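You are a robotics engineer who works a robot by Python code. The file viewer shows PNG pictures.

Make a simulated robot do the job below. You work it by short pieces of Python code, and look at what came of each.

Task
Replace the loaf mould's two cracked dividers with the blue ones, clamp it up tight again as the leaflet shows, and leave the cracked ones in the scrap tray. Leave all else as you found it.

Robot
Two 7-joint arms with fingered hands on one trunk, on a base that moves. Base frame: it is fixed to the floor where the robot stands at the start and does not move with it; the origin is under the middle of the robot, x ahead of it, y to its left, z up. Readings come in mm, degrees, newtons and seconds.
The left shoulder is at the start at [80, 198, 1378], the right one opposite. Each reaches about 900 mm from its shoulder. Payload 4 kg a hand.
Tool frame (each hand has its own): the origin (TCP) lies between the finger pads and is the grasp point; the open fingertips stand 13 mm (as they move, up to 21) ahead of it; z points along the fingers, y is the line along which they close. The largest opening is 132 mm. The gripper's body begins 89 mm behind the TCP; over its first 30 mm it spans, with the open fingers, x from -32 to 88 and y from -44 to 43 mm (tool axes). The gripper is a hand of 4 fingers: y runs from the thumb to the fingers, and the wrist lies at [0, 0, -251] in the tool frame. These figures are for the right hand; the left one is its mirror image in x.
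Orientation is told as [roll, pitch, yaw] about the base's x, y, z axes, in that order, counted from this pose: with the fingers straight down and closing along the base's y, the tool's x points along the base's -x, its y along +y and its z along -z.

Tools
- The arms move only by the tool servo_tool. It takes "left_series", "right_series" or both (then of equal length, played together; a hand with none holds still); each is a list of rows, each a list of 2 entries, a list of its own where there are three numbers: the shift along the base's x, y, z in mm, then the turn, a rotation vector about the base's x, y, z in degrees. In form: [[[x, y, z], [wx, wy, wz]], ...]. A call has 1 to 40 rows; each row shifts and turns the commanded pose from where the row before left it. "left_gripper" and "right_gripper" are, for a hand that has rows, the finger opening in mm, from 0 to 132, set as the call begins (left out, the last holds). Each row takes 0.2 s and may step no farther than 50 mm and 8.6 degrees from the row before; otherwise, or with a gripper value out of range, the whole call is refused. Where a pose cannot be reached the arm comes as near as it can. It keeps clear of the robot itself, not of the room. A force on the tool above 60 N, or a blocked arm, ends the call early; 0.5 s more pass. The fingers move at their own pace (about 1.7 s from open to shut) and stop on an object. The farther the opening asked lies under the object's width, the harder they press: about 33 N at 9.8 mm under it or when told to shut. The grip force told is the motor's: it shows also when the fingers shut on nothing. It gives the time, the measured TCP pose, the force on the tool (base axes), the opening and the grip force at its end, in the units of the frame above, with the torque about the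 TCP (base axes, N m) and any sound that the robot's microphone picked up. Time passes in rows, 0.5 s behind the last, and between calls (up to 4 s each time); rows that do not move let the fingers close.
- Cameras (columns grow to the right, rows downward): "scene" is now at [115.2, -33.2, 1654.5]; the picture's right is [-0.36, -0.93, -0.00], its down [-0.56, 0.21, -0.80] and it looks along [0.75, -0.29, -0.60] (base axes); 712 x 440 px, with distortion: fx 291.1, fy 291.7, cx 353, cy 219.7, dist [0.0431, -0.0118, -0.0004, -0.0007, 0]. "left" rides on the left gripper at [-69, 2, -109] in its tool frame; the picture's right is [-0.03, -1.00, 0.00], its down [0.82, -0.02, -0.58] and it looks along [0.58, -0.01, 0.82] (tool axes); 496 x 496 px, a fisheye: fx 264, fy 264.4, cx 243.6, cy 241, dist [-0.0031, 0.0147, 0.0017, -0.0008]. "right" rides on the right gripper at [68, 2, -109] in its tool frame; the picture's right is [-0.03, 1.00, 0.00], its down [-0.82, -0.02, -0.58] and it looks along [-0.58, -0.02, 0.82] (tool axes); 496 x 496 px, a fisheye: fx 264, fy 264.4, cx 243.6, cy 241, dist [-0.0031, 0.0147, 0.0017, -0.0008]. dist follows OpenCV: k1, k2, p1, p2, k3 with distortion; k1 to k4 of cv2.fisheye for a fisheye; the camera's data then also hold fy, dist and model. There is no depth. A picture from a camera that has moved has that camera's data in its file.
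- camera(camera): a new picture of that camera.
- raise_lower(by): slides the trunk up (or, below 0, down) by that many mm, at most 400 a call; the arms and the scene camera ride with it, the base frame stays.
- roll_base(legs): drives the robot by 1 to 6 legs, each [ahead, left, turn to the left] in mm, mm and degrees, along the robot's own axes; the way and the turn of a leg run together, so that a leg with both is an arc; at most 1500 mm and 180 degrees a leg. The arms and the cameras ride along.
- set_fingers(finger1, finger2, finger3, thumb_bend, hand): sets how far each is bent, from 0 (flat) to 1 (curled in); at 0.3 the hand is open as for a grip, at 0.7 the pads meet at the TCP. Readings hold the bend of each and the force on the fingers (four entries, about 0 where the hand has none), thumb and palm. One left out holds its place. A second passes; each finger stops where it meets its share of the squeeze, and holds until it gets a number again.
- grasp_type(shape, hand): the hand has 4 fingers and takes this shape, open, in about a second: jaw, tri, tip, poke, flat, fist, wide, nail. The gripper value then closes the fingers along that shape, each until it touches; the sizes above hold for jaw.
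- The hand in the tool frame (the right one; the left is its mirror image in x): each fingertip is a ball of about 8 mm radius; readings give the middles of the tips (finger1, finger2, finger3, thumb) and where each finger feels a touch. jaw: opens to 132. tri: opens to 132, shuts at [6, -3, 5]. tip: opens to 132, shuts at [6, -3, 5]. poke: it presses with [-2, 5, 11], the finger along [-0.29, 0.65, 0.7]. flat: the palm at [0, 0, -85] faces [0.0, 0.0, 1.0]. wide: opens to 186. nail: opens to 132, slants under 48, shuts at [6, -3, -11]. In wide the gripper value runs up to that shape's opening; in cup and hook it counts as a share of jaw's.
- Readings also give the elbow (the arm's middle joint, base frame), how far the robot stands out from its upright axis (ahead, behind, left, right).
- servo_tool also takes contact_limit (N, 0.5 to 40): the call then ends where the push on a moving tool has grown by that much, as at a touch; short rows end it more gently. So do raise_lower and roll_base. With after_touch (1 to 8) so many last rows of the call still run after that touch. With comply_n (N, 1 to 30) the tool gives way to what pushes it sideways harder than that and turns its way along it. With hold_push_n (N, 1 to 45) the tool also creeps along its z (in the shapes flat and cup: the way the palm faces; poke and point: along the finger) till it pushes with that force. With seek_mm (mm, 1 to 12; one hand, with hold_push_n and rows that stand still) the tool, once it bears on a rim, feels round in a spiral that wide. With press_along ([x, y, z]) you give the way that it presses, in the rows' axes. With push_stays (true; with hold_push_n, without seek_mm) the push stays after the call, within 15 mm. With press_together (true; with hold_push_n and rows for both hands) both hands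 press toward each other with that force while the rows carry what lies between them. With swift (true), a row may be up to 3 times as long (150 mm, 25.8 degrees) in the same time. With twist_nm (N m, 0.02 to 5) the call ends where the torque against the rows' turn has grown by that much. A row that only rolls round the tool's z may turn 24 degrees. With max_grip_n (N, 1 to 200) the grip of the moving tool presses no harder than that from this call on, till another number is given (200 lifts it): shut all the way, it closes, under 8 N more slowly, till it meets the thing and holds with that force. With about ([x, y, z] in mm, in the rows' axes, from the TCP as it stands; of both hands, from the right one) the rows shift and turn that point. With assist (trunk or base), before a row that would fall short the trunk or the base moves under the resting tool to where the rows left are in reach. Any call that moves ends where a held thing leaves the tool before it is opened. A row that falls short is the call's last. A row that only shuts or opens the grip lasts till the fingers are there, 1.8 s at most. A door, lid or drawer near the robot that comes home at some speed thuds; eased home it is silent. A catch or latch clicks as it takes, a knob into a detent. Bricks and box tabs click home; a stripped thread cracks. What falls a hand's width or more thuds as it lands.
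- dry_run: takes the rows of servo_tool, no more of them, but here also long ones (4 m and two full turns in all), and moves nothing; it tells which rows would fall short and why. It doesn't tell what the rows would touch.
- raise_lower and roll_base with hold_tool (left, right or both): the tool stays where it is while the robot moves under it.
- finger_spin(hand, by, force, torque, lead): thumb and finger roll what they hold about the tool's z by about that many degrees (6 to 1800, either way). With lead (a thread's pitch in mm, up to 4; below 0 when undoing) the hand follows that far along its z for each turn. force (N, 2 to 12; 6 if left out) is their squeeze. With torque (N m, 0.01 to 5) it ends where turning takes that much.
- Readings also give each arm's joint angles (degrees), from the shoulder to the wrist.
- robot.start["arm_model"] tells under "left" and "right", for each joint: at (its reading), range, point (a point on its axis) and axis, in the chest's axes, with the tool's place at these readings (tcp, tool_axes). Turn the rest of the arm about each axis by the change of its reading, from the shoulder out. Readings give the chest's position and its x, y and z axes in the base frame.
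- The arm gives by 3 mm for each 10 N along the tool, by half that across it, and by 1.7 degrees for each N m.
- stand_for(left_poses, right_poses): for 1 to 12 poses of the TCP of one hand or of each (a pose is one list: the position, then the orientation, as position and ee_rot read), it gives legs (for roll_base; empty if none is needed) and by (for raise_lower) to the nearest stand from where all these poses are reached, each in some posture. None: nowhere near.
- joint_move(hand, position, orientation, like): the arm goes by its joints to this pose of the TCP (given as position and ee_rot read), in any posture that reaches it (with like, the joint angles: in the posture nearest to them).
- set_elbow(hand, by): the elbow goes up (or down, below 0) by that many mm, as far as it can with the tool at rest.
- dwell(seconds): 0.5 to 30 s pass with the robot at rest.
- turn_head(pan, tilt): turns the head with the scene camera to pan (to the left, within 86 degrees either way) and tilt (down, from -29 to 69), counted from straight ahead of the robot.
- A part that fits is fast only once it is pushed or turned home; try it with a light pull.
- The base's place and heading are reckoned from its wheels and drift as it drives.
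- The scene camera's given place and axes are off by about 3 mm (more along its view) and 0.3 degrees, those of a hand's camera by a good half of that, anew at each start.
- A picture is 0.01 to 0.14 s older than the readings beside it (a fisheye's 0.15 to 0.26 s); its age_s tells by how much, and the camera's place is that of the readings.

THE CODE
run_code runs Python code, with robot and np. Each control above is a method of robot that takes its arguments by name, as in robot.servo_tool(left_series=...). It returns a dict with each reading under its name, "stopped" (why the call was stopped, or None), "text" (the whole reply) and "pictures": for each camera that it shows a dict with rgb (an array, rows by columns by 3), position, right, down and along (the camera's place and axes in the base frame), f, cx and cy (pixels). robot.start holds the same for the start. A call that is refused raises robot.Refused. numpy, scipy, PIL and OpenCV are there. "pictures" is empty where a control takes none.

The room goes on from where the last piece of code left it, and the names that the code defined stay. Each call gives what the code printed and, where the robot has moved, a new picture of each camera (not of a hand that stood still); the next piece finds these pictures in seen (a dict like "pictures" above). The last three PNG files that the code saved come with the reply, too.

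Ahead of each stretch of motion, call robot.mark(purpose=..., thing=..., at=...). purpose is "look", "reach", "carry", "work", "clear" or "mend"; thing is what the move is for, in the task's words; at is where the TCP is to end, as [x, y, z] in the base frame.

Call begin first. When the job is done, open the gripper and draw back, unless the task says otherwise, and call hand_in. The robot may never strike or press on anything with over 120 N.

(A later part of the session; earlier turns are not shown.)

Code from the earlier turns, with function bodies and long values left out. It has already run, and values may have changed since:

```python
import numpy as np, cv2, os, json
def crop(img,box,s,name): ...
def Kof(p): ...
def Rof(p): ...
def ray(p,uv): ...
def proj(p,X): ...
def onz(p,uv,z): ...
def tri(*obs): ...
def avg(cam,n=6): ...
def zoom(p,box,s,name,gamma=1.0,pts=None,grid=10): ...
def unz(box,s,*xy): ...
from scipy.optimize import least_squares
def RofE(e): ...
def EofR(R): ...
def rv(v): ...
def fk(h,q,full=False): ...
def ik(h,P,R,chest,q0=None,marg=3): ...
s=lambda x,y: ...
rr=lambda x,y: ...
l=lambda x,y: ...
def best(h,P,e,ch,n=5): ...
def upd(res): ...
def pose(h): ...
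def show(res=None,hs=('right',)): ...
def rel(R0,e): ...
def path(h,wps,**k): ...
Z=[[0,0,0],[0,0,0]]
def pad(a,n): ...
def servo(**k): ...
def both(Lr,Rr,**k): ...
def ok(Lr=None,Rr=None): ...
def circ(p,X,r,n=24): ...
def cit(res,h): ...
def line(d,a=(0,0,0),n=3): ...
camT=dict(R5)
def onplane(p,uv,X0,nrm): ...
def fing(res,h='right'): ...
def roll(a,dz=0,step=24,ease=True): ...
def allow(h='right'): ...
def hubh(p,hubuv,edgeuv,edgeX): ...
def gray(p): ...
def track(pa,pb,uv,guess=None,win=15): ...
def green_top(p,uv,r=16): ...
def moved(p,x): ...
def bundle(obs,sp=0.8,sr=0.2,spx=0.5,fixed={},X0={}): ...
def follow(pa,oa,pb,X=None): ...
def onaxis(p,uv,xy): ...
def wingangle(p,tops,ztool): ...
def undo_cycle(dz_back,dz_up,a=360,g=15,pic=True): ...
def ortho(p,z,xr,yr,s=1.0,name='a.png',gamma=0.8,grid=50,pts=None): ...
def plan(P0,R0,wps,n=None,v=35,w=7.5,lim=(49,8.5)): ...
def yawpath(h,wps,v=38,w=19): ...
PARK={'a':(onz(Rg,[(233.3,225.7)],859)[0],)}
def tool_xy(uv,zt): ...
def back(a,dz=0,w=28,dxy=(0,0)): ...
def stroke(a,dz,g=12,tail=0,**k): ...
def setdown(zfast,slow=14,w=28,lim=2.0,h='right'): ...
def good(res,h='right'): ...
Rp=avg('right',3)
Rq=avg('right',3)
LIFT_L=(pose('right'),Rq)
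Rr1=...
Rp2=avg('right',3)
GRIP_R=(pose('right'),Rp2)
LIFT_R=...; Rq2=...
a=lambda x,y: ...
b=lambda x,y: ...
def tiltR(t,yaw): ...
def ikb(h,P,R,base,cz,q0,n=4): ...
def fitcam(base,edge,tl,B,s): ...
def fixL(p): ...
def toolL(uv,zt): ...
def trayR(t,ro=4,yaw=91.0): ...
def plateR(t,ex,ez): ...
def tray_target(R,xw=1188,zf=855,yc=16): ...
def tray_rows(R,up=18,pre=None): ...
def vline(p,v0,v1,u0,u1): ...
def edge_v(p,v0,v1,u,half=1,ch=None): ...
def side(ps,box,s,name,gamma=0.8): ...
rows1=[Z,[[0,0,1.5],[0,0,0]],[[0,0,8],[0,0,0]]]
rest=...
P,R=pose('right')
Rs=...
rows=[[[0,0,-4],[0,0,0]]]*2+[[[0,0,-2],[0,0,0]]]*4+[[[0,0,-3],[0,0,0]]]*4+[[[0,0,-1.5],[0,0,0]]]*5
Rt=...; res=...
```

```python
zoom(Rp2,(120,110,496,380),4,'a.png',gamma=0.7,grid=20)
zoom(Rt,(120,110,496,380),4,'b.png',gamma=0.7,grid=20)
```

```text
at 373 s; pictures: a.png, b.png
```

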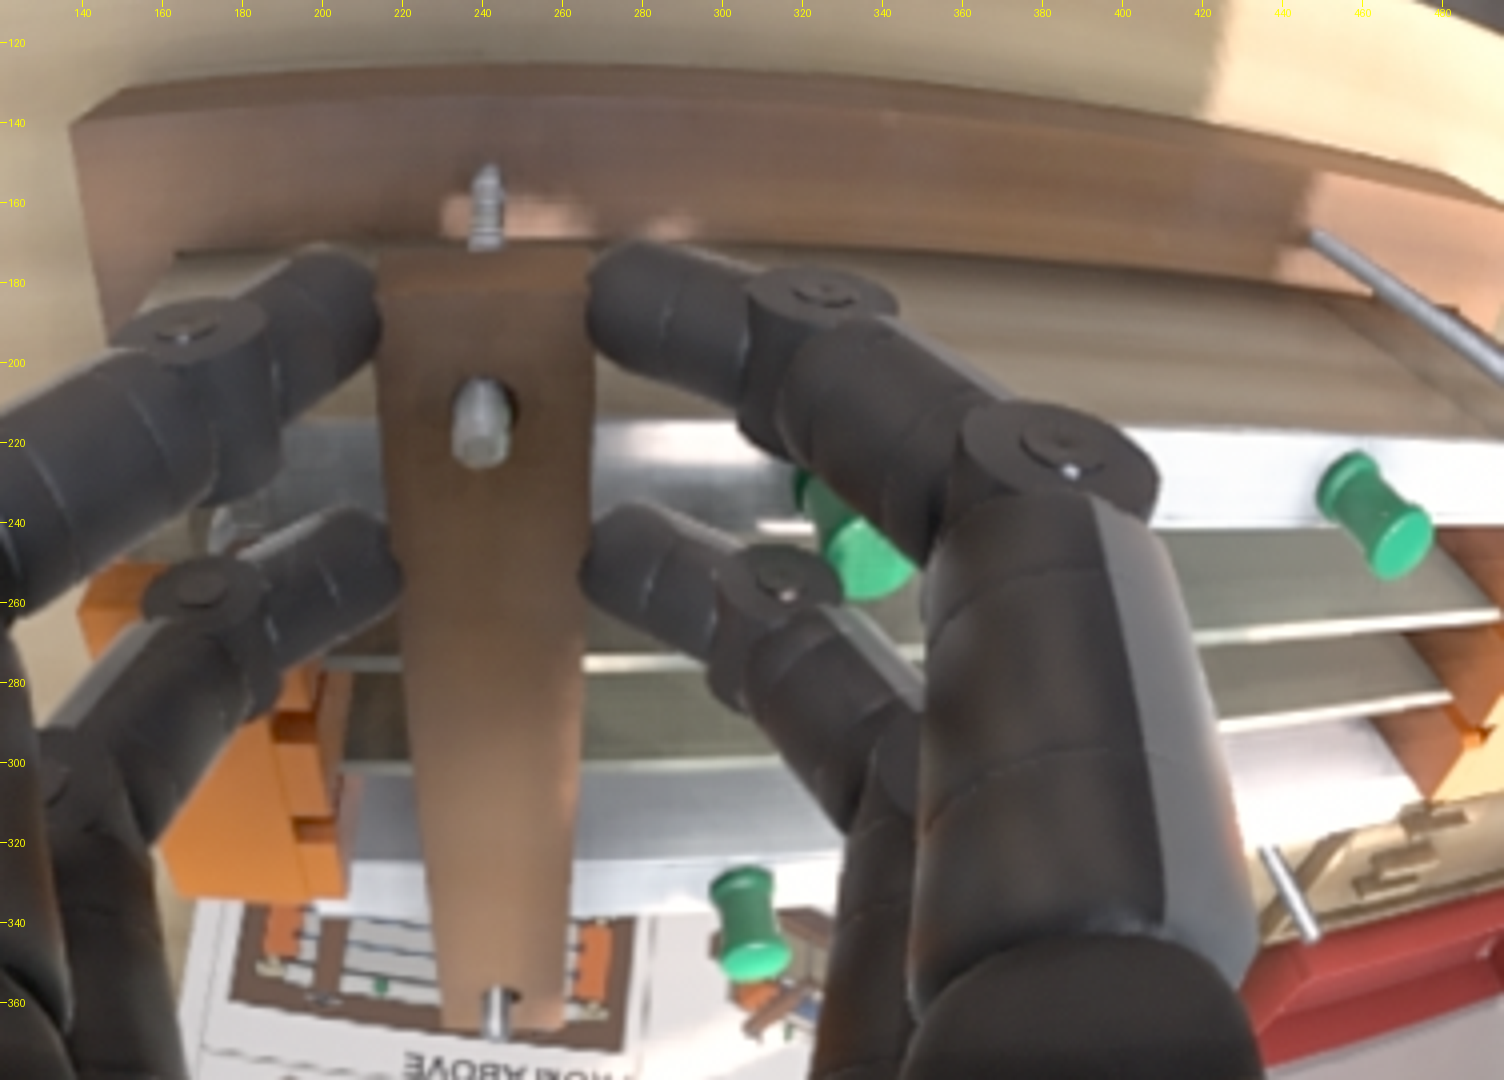

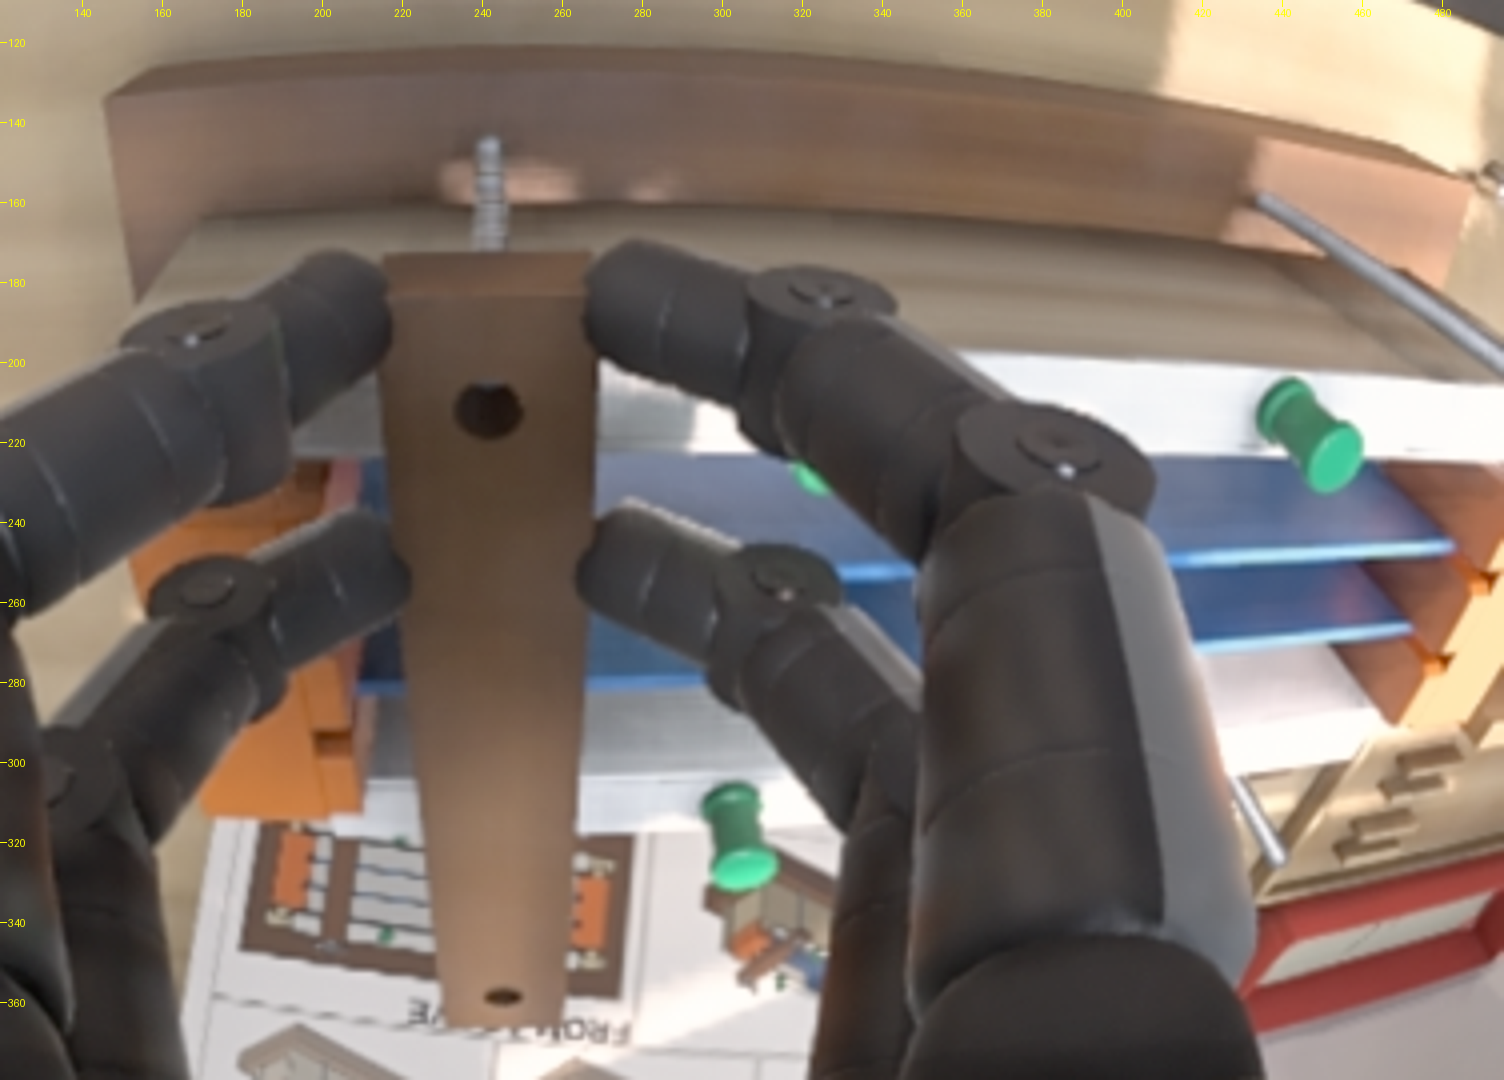

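```python
def relpose(pa,pb,A,B,zs,sz=1.5,spx=0.35,verbose=True):
    """pose correction of pb given pa fixed; A,B px lists; zs heights (prior)"""
    A=np.array(A,float);B=np.array(B,float);zs=np.array(zs,float); szs=np.ones(len(zs))*sz if np.isscalar(sz) else np.array(sz,float)
    da=ray(pa,A); o=np.array(pa['position'])
    def f(x):
        z=x[6:]; X=o+da*((z-o[2])/da[:,2])[:,None]
        q=moved(pb,x[:6])
        return np.r_[((proj(q,X)-B)/spx).ravel(),(z-zs)/szs,x[:3]/3,x[3:6]/0.6]
    s=least_squares(f,np.r_[np.zeros(6),zs],loss='soft_l1',f_scale=2)
    if verbose: print('corr',s.x[:6],'z',s.x[6:].round(1),'res',(f(s.x)[:2*len(A)]*spx).round(1))
    return moved(pb,s.x[:6])
def T2W(pic,Xt):
    # tool-frame points -> world through the picture's camera pose (camT is the camera in the tool frame)
    c=(np.array(Xt,float).reshape(-1,3)-np.array(camT['position']))@Rof(camT)
    return np.array(pic['position'])+c@Rof(pic).T
def W2T(pic,X):
    c=(np.array(X,float).reshape(-1,3)-np.array(pic['position']))@Rof(pic)
    return np.array(camT['position'])+c@Rof(camT).T
A=[(137.5,141),(150,132),(241.8,152.5),(448.5,168.8),(469.5,244.8),(308,350),(447.8,343.5),(164,333),(205.8,333.5),(177,359),(275,372.3),(214.8,356.3)]
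B=[(145.8,134.3),(157.5,126.5),(242,145.8),(435.5,159.5),(452.8,223.3),(305.5,326.5),(439.8,324.3),(170.5,313),(210,313),(179.8,346),(273.5,358.8),(216,343.5)]
zs=[872,850,872,872,985,985,990,979.5,979.5,930,945,925]
sz=[4,2,4,4,1.5,1.5,1.5,1.5,1.5,30,30,30]
q=relpose(Rp2,Rt,A,B,zs,sz)
# stud tips in Rp2
tipF=onz(Rp2,[(239.5,221.5)],990)[0]; tipB=onz(Rp2,[(243.3,368.3)],990)[0]
print(tipF,tipB,np.linalg.norm(tipF-tipB))
print('tips in tool',W2T(q,[tipF,tipB]))
print('in Rp2 tool',W2T(Rp2,[tipF,tipB]))
for zt in (1,2,3,4): print(zt,tool_xy((241.4,211.7),zt),tool_xy((245.3,358.8),zt), '|',tool_xy((240.7,211.3),zt),tool_xy((245.3,358.8),zt))
```

```text
corr [ 0.59 -1.82 -0.19  0.41  0.31  0.2 ] z [875.5 851.2 869.8 874.3 986.  986.  990.1 977.6 976.  933.2 931.4 917.8] res [-0.3  0.2 -1.2  0.4  0.1 -0.4 -0.   0.7 -0.1  0.4  0.8  0.3  0.   0.  -0.2 -0.8  0.  -1.3 -0.2 -0.1  1.   0.   0.1  0. ]
[ 727.56 -595.73  990.  ] [ 864.27 -587.55  990.  ] 136.95326507815858
tips in tool [[   9.23    0.94   14.21]
 [-127.7    -1.29   13.27]]
in Rp2 tool [[   7.65   -1.14   -7.58]
 [-129.28   -3.13   -7.58]]
1 [ 7.9  -0.34  1.  ] [-128.32   -1.45    1.  ] | [ 8.13 -0.66  1.  ] [-128.32   -1.45    1.  ]
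2 [ 7.35 -0.36  2.  ] [-130.11   -1.49    2.  ] | [ 7.57 -0.69  2.  ] [-130.11   -1.49    2.  ]
3 [ 6.79 -0.39  3.  ] [-131.9    -1.52    3.  ] | [ 7.02 -0.72  3.  ] [-131.9    -1.52    3.  ]
4 [ 6.24 -0.41  4.  ] [-133.69   -1.56    4.  ] | [ 6.47 -0.74  4.  ] [-133.69   -1.56    4.  ]
at 373 s; pictures: none, as the robot has not moved
```

```python
from scipy.ndimage import gaussian_filter1d, map_coordinates
def edgev(p,u,v0,hw=3.5,du=3):
    g=p['rgb'].astype(float); col=g[:,int(u)-du:int(u)+du+1].mean(1)
    d=np.linalg.norm(gaussian_filter1d(col,0.8,axis=0,order=1),axis=1)
    lo,hi=int(v0-hw),int(v0+hw)+1; i=lo+np.argmax(d[lo:hi+1]); a,b,c=d[i-1:i+2]
    return i+0.5*(a-c)/(a-2*b+c),b
def edgeu(p,v,u0,hw=3.5,dv=3):
    q=dict(rgb=np.transpose(p['rgb'],(1,0,2))); return edgev(q,v,u0,hw,dv)
ax=np.array([-np.sin(np.radians(3.5)),np.cos(np.radians(3.5)),0]); nx=np.array([ax[1],-ax[0],0])
# lines along the mould: (name,z,[(u,v) in Rp2],[(u,v) in Rt])
LN=[('bench',849.5,[(200,67),(250,66),(300,69),(380,77)],[(200,68),(250,67),(300,70),(380,78)]),
    ('basebot',849.5,[(200,127),(250,125),(300,126),(380,133)],[(200,122),(250,120),(300,122),(380,130)]),
    ('wallout',968,[(275,214.7),(295,214.7),(415,216.3),(435,217)],[(372,197.5),(400,199),(420,200.5)]),
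    ('wallin',968,[(315,240.5),(415,240.5),(435,240.5)],[(212,223.5),(275,222.3),(300,222),(420,223)]),
    ('farin',968,[(215,324),(270,324),(290,323),(320,322)],[(215,304),(270,303.5),(285,303),(320,301)]),
    ('farout',968,[(215,338),(270,338),(290,337.5),(325,335)],[(215,318),(270,317.5),(290,317),(320,315.5)])]
for n,z,a,b in LN:
    ea=[(u,edgev(Rp2,u,v,2.5)[0]) for u,v in a]; eb=[(u,edgev(Rt,u,v,2.5)[0]) for u,v in b]
    xa=onz(Rp2,ea,z)@nx; xb=onz(Rt,eb,z)@nx
    print(n,xa.round(1),xb.round(1),'diff',round(xb.mean()-xa.mean(),2))
# far floor features for pitch
fl=[(331,15),(404,34),(120,48),(150,50),(103,58)]
print(GRIP_R[0][0],EofR(GRIP_R[0][1]),Rp2['position'],Rt['position'],Rp2['along'],Rt['along'])
```

```text
bench [616.3 617.7 618.6 618.3] [617.2 618.5 620.  623.8] diff 2.14
basebot [672.4 672.2 672.3 672.1] [673.3 673.2 673.1 673. ] diff 0.89
wallout [699.4 699.1 699.  698.7] [700.4 700.6 700.3] diff 1.41
wallin [715.7 717.9 717.9] [719.7 719.6 719.6 719.3] diff 2.43
farin [795.8 795.5 795.4 795.6] [797.5 797.  797.  803.2] diff 3.12
farout [815.4 815.7 815.5 817.4] [818.  817.2 817.5 818.3] diff 1.7
[ 735.5 -595.1  983.4] [-0.3  0.1  4.2] [ 666.4 -596.4 1091.4] [ 668.5 -598.4 1113.8] [ 0.58  0.02 -0.82] [ 0.58  0.03 -0.82]
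at 373 s; pictures: none, as the robot has not moved
```

```python
def fitxz(pa,pb,LN,verbose=True):
    E=[]
    for n,z,a,b in LN:
        ea=[(u,edgev(pa,u,v,2.5)[0]) for u,v in a]; eb=[(u,edgev(pb,u,v,2.5)[0]) for u,v in b]
        E.append((n,z,np.median(onz(pa,ea,z)@nx),eb))
    def f(x):
        q=moved(pb,[x[0]*nx[0],x[0]*nx[1],x[1],x[2]*ax[0],x[2]*ax[1],0]); out=[]
        for n,z,xa,eb in E:
            X=onz(q,eb,z); dist=np.linalg.norm(X-q['position'],axis=1); h=q['position'][2]-z
            out+=list((X@nx-xa)*264*h/dist**2/0.4)
        return np.r_[out,x[0]/3,x[1]/2,x[2]/0.5]
    s=least_squares(f,np.zeros(3),loss='cauchy',f_scale=1.5); x=s.x
    if verbose: print('dx,dz,pitch',x,'res',(f(x)*0.4).round(1))
    return moved(pb,[x[0]*nx[0],x[0]*nx[1],x[1],x[2]*ax[0],x[2]*ax[1],0])
q2=fitxz(Rp2,Rt,LN[1:])
print(W2T(q2,[tipF,tipB]))
res=upd(robot.dwell(seconds=0.5)) if False else None
```

```text
dx,dz,pitch [-1.41 -1.18 -0.15] res [ 0.1  0.1 -0.1 -0.1 -0.2  0.1 -0.2  0.3  0.2  0.1 -0.1  0.  -0.3 -0.3  4.   0.3 -0.3 -0.1  0.4 -0.2 -0.2 -0.1]
[[   8.29    0.21   13.66]
 [-128.66   -1.57   13.76]]
at 373 s; pictures: none, as the robot has not moved
```

```python
rows=[[[-0.4,0.15,0],[0,0,0]]]*3+[Z]*6
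res=servo(right_series=rows,hold_push_n=1.5); show(); fing(res,'right')
Rt2=avg('right',6)
side([Rp2,Rt2],(205,130,285,260),7,'b.png',gamma=0.6)
side([Rp2,Rt2],(215,335,275,390),12,'c.png',gamma=0.6)
```

```text
t=374.7 right P [ 735.1 -595.9  998.2] E [0.2 0.1 4.1] F [0.2, -0.1, -0.5] M [0.02, 0.01, -0.01] w 24.2 g 19.8 q [ 25.  -8.  48.  74. 117. 152.  -3.] 
 tips [[17.6, 17.8, 4.8], [-17.7, 17.1, 4.0], [-17.7, -18.0, 4.2], [18.0, -17.4, 3.7]] ff [18.1, 17.7, 17.3, 0.0, 18.5, 0.0] touch [[17.5, 13.4, 4.7], [-17.8, 12.1, 3.5], [-18.1, -13.7, 3.8], [18.0, -13.0, 3.7]]
at 375 s; pictures: scene, right, b.png, c.png
```

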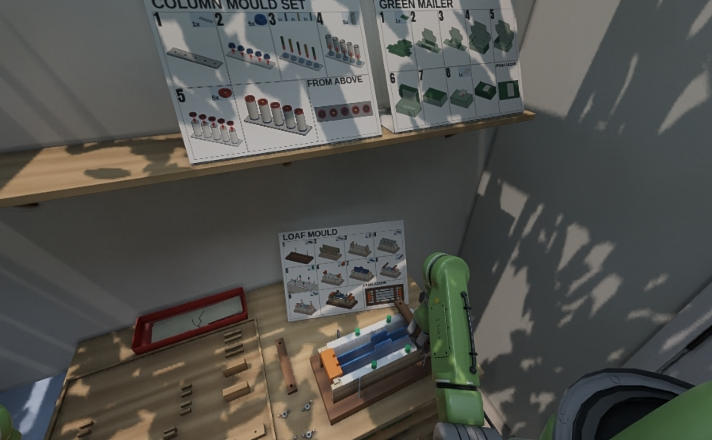

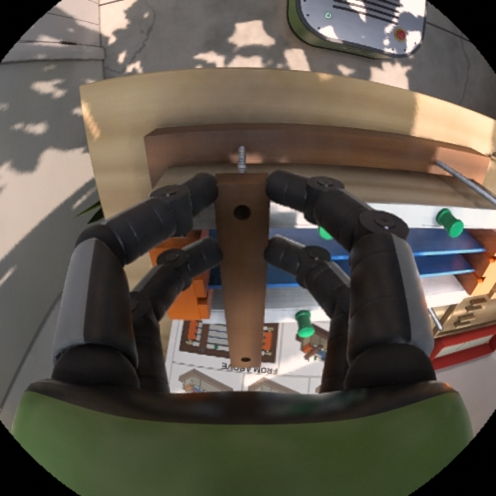

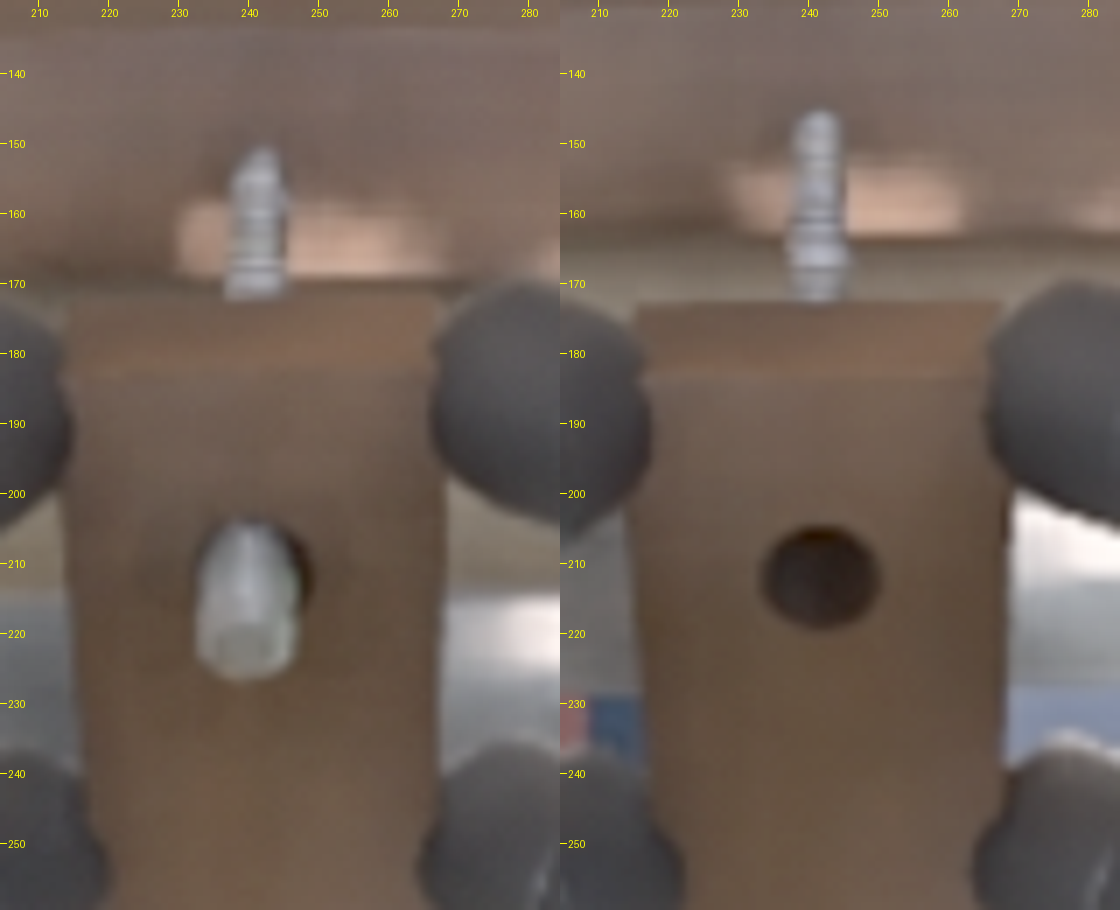

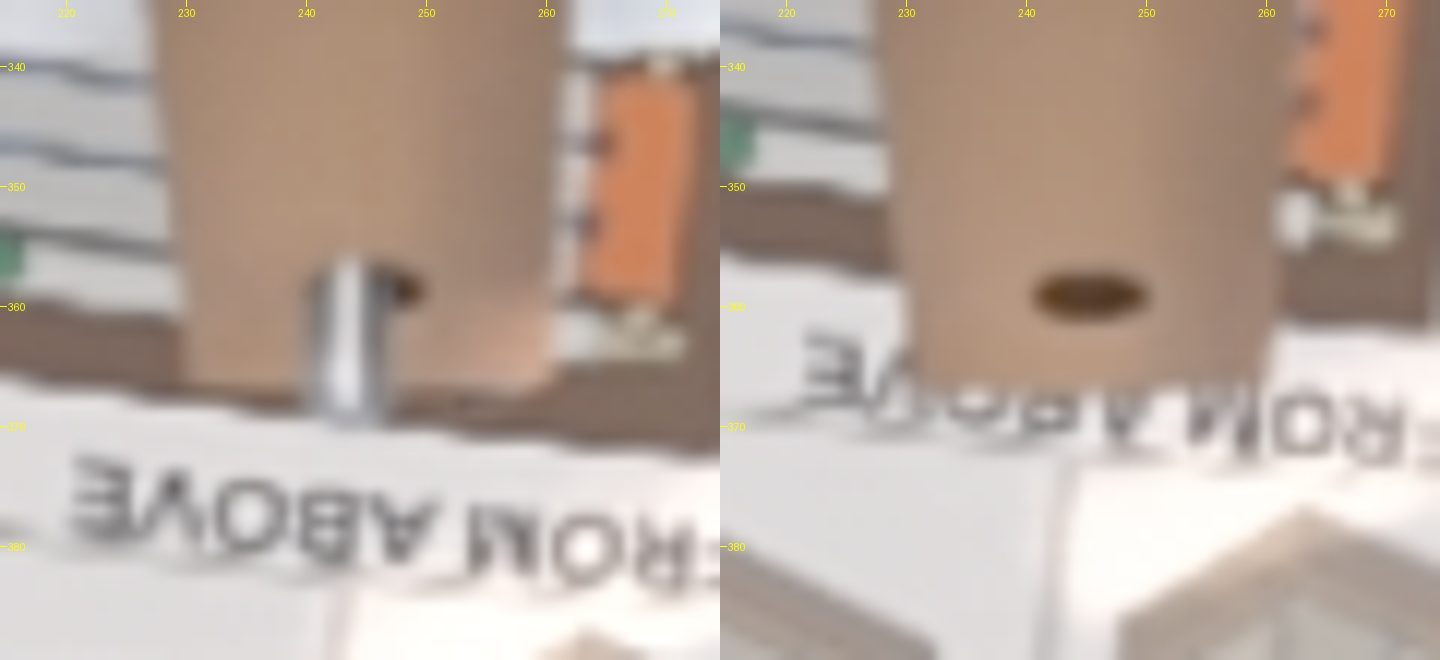

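```python
rows=[[[0,0,-3],[0,0,0]]]*4+[[[0,0,-1.5],[0,0,0]]]*5
res=servo(right_series=rows,contact_limit=2.5); show(); fing(res,'right')
Rt3=avg('right',6)
side([Rp2,Rt3],(205,130,285,260),7,'b.png',gamma=0.6)
side([Rp2,Rt3],(215,335,275,390),12,'c.png',gamma=0.6)
```

```text
t=377.2 right P [ 735.3 -594.   981.4] E [0.2 0.1 4.1] F [0.5, 0.6, -0.7] M [-0.03, 0.01, -0.01] w 24.2 g 19.9 q [ 25.  -7.  44.  76. 120. 148.   1.] STOP:stopped in row 9 (right hand): the force on the tool changed by as much as was asked; the commanded pose now lies on the row's line, as far along as the tool got
 tips [[17.6, 17.8, 4.8], [-17.7, 17.1, 4.0], [-17.7, -18.0, 4.2], [18.0, -17.4, 3.7]] ff [17.9, 17.8, 17.5, 0.0, 18.4, 0.0] touch [[17.9, 13.4, 5.1], [-17.5, 11.9, 3.7], [-17.7, -13.6, 2.8], [17.5, -13.1, 4.5]]
at 377 s; pictures: scene, right, b.png, c.png
```

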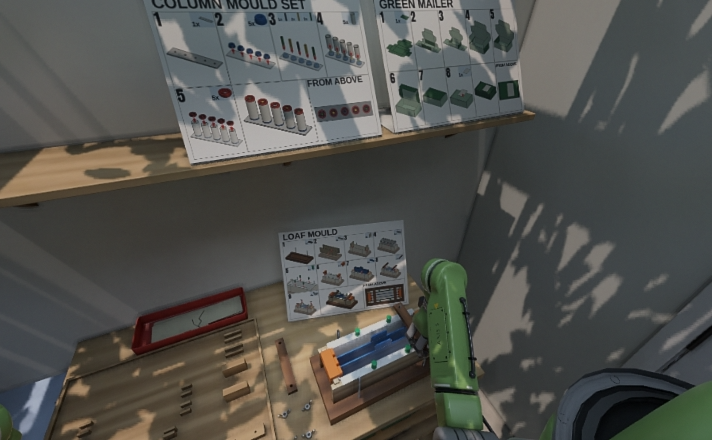

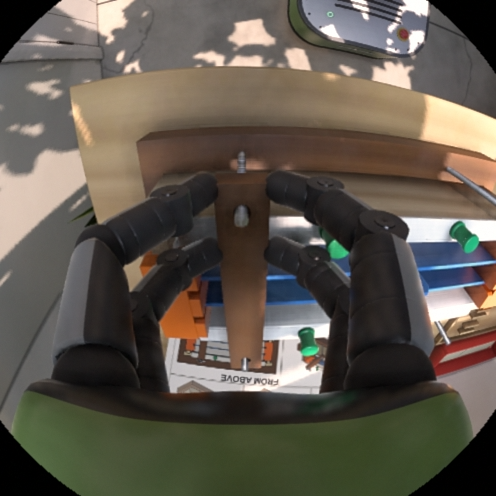

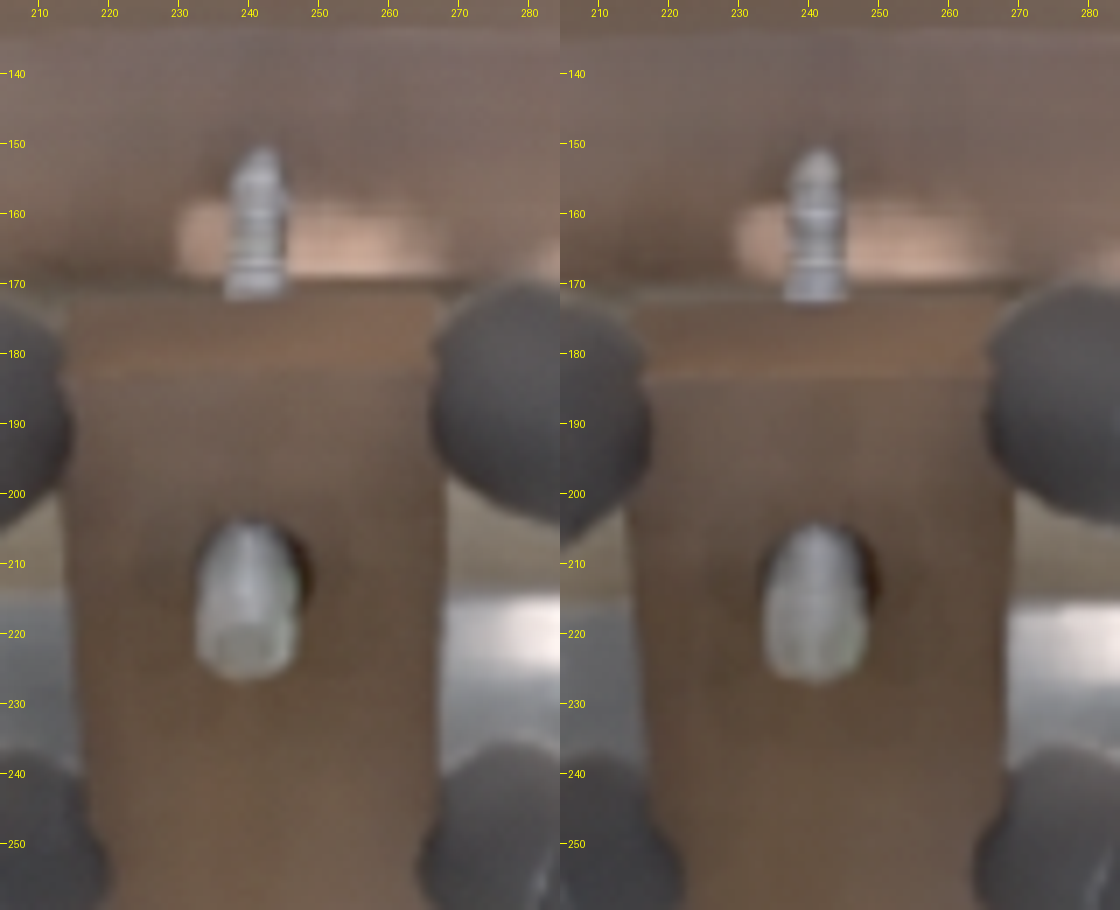

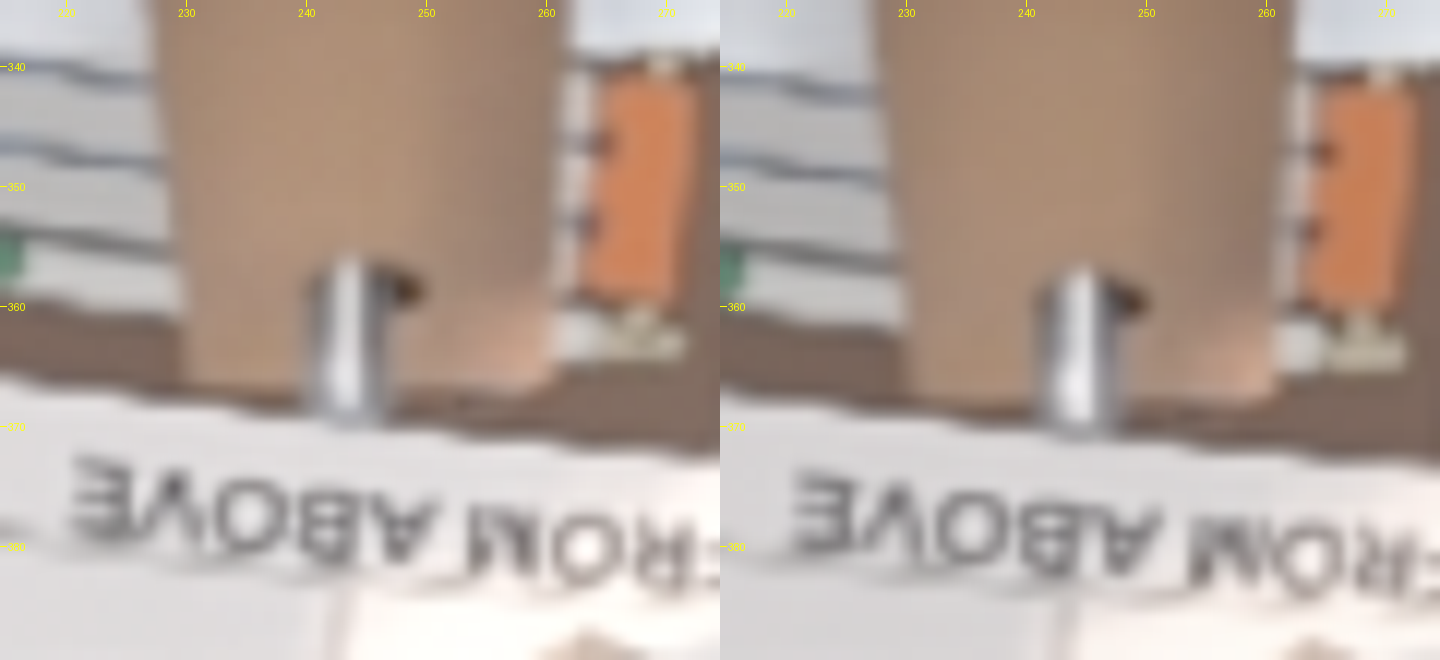

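```python
P,R=pose('right')
print(PARK['bar'])
rows=[Z]+path('right',[(P+[0,0,25],R),((760,-520,1032),[0,0,4]),((815,-310,1028),[0,0,3.6]),((826,-242,965),[0,0,3.6]),((826,-238,890),[0,0,3.6])],v=45)
print(len(rows))
if ok(Rr=rows):
    robot.mark(purpose='reach',thing='second clamp bar',at=[826,-238,864])
    res=servo(right_series=rows+[Z],right_gripper=35); show()
    Ru=avg('right',6)
    side([Rr1,Ru],(0,0,496,496),1.8,'a.png')
```

```text
(array([ 825.9, -237.9,  864.4]), array([[-1.  , -0.06, -0.  ],
       [-0.06,  1.  ,  0.  ],
       [ 0.  ,  0.  , -1.  ]]))
15
t=381.7 right P [ 825.2 -237.3  888.5] E [-0.2  0.1  3.6] F [0.7, -0.1, -0.2] M [0.01, 0.01, -0.02] w 34.3 g 0.1 q [-22.  26.   2.  68. 140. 118.  69.]
at 382 s; pictures: scene, right, a.png
```

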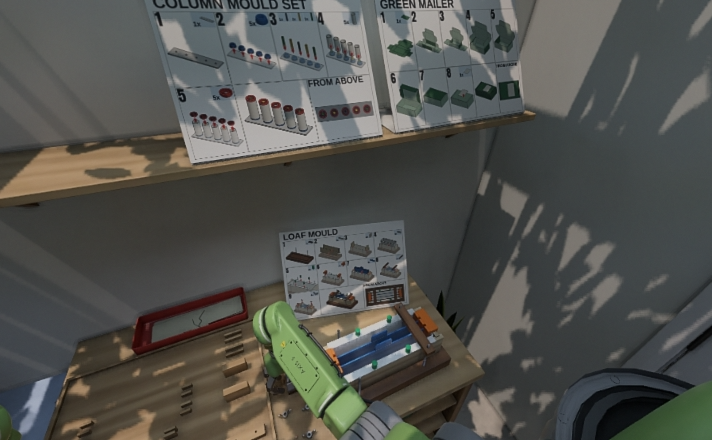

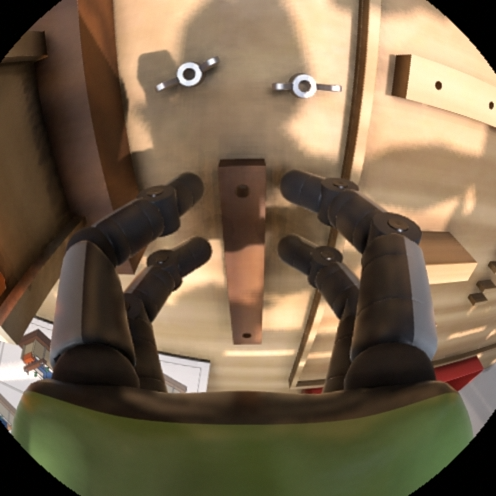

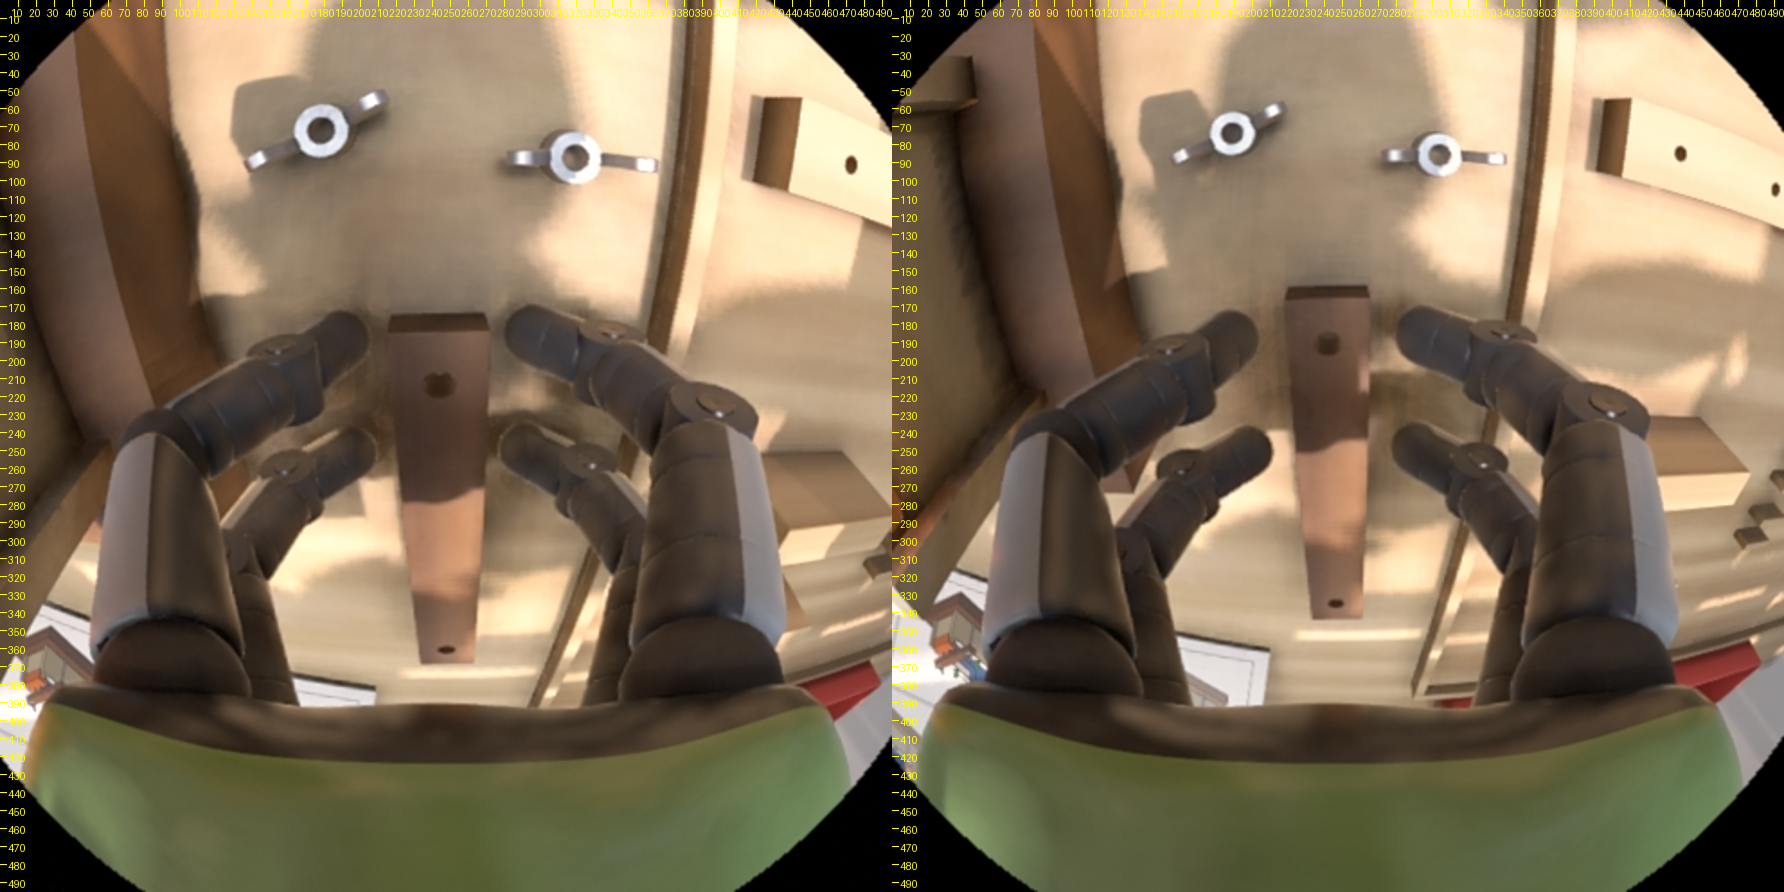

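```python
def blob(p,uv,r=6,dark=True,rv=None):
    g=p['rgb'].astype(float).mean(2); u,v=uv; rv=rv or r
    for _ in range(3):
        U,V=np.meshgrid(np.arange(int(u-r-2),int(u+r+3)),np.arange(int(v-rv-2),int(v+rv+3)))
        rr=np.hypot((U-u)/r,(V-v)/rv); G=g[V,U]; ring=G[(rr>0.9)&(rr<1.15)]; bg=np.median(ring)
        w=np.clip((bg-G) if dark else (G-bg),0,None)*(rr<1); w=np.clip(w-0.3*w.max(),0,0.4*w.max())
        u,v=(U*w).sum()/w.sum(),(V*w).sum()/w.sum()
    return np.array([u,v])
n1=blob(Ru,(242.3,190.5),9); f1=blob(Ru,(246.8,335),7,rv=4.5); print(n1,f1)
print('ref',blob(Rq,(243,213),11),blob(Rq,(247,360),7,rv=4.5), 'right bar',blob(Rs,(241.5,212),11),blob(Rs,(245.3,359),7,rv=4.5))
for zt in (24,25,26,27,28):
    a,b=tool_xy(n1,zt),tool_xy(f1,zt); print(zt,a,b,np.linalg.norm(a-b))
```

```text
[241.74 191.7 ] [246.29 335.17]
ref [242.   219.59] [246.86 360.34] right bar [241.72 212.69] [245.51 359.32]
24 [ 7.81 -0.32 24.  ] [-126.34   -0.45   24.  ] 134.15378372430976
25 [ 7.36 -0.34 25.  ] [-127.81   -0.47   25.  ] 135.16245878990605
26 [ 6.9  -0.36 26.  ] [-129.27   -0.49   26.  ] 136.1711338555024
27 [ 6.44 -0.38 27.  ] [-130.74   -0.51   27.  ] 137.17980892109873
28 [ 5.98 -0.4  28.  ] [-132.21   -0.53   28.  ] 138.18848398669496
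at 382 s; pictures: none, as the robot has not moved
```

```python
P,R=pose('right')
rows=line([0.5,0,-24.0],(0,0,0),4)
res=servo(right_series=rows,contact_limit=3); show()
res=servo(right_series=[Z,Z],right_gripper=0,max_grip_n=20); show(); fing(res,'right')
Rv=avg('right',4)
print(blob(Rv,(242,213),11),blob(Rv,(246.5,360),7,rv=4.5))
print(LIFT_L[0] if isinstance(LIFT_L[0],np.ndarray) else LIFT_L[0][0])
P,R=pose('right')
rows=path('right',[(P+[0,0,40],R),((790,-245,990),[0,0,3.6]),((745,-300,1030),[0,0,3.6]),((724,-380,1026),[0,0,3.6]),((722.2,-394.6,1010),[0,0,3.6])],v=40)
print(len(rows))
if res['right_width']>20 and ok(Rr=rows):
    robot.mark(purpose='carry',thing='second clamp bar',at=[722.5,-395,982])
    res=servo(right_series=rows+[Z,Z]); show(); fing(res,'right')
    Rw=avg('right',6)
    side([Rp,Rw],(0,0,496,496),1.8,'a.png')
    side([Rq,Rw],(205,130,285,260),7,'b.png',gamma=0.6)
```

```text
t=383.9 right P [ 825.  -239.2  866.5] E [-0.1 -0.1  3.8] F [-0.4, 0.4, 0.7] M [0.01, 0.0, -0.03] w 34.3 g 0.1 q [-22.  27.  -0.  65. 144. 112.  72.] 
t=385.1 right P [ 825.1 -239.2  866.1] E [-0.2 -0.1  3.8] F [-0.1, 0.2, 0.7] M [-0.02, 0.06, -0.02] w 20.4 g 19.7 q [-22.  27.  -0.  65. 144. 112.  72.] 
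 tips [[17.9, 18.0, 5.4], [-18.2, 16.9, 4.5], [-18.2, -16.4, 4.9], [18.3, -18.0, 4.5]] ff [18.8, 17.9, 17.8, 0.0, 18.7, 0.0] touch [[17.9, 12.9, 5.0], [-17.5, 13.6, 5.3], [-17.7, -12.8, 5.6], [17.5, -12.5, 5.0]]
[241.84 212.81] [248.07 358.6 ]
[ 722.7 -395.4 1010.8]
10
t=387.6 right P [ 724.1 -395.8 1009.9] E [-0.1 -0.1  3.8] F [-0.4, 0.0, -0.1] M [-0.02, 0.05, 0.02] w 20.5 g 20.0 q [ -4. -20.  55.  82. 109. 160.  20.] 
 tips [[17.9, 18.0, 5.4], [-18.2, 16.9, 4.5], [-18.2, -16.4, 4.9], [18.0, -16.7, 5.2]] ff [18.8, 18.0, 17.9, 0.0, 18.8, 0.0] touch [[18.2, 13.1, 5.2], [-17.9, 12.6, 5.0], [-18.2, -13.3, 5.2], [18.2, -13.3, 4.6]]
at 388 s; pictures: scene, right, a.png, b.png
```

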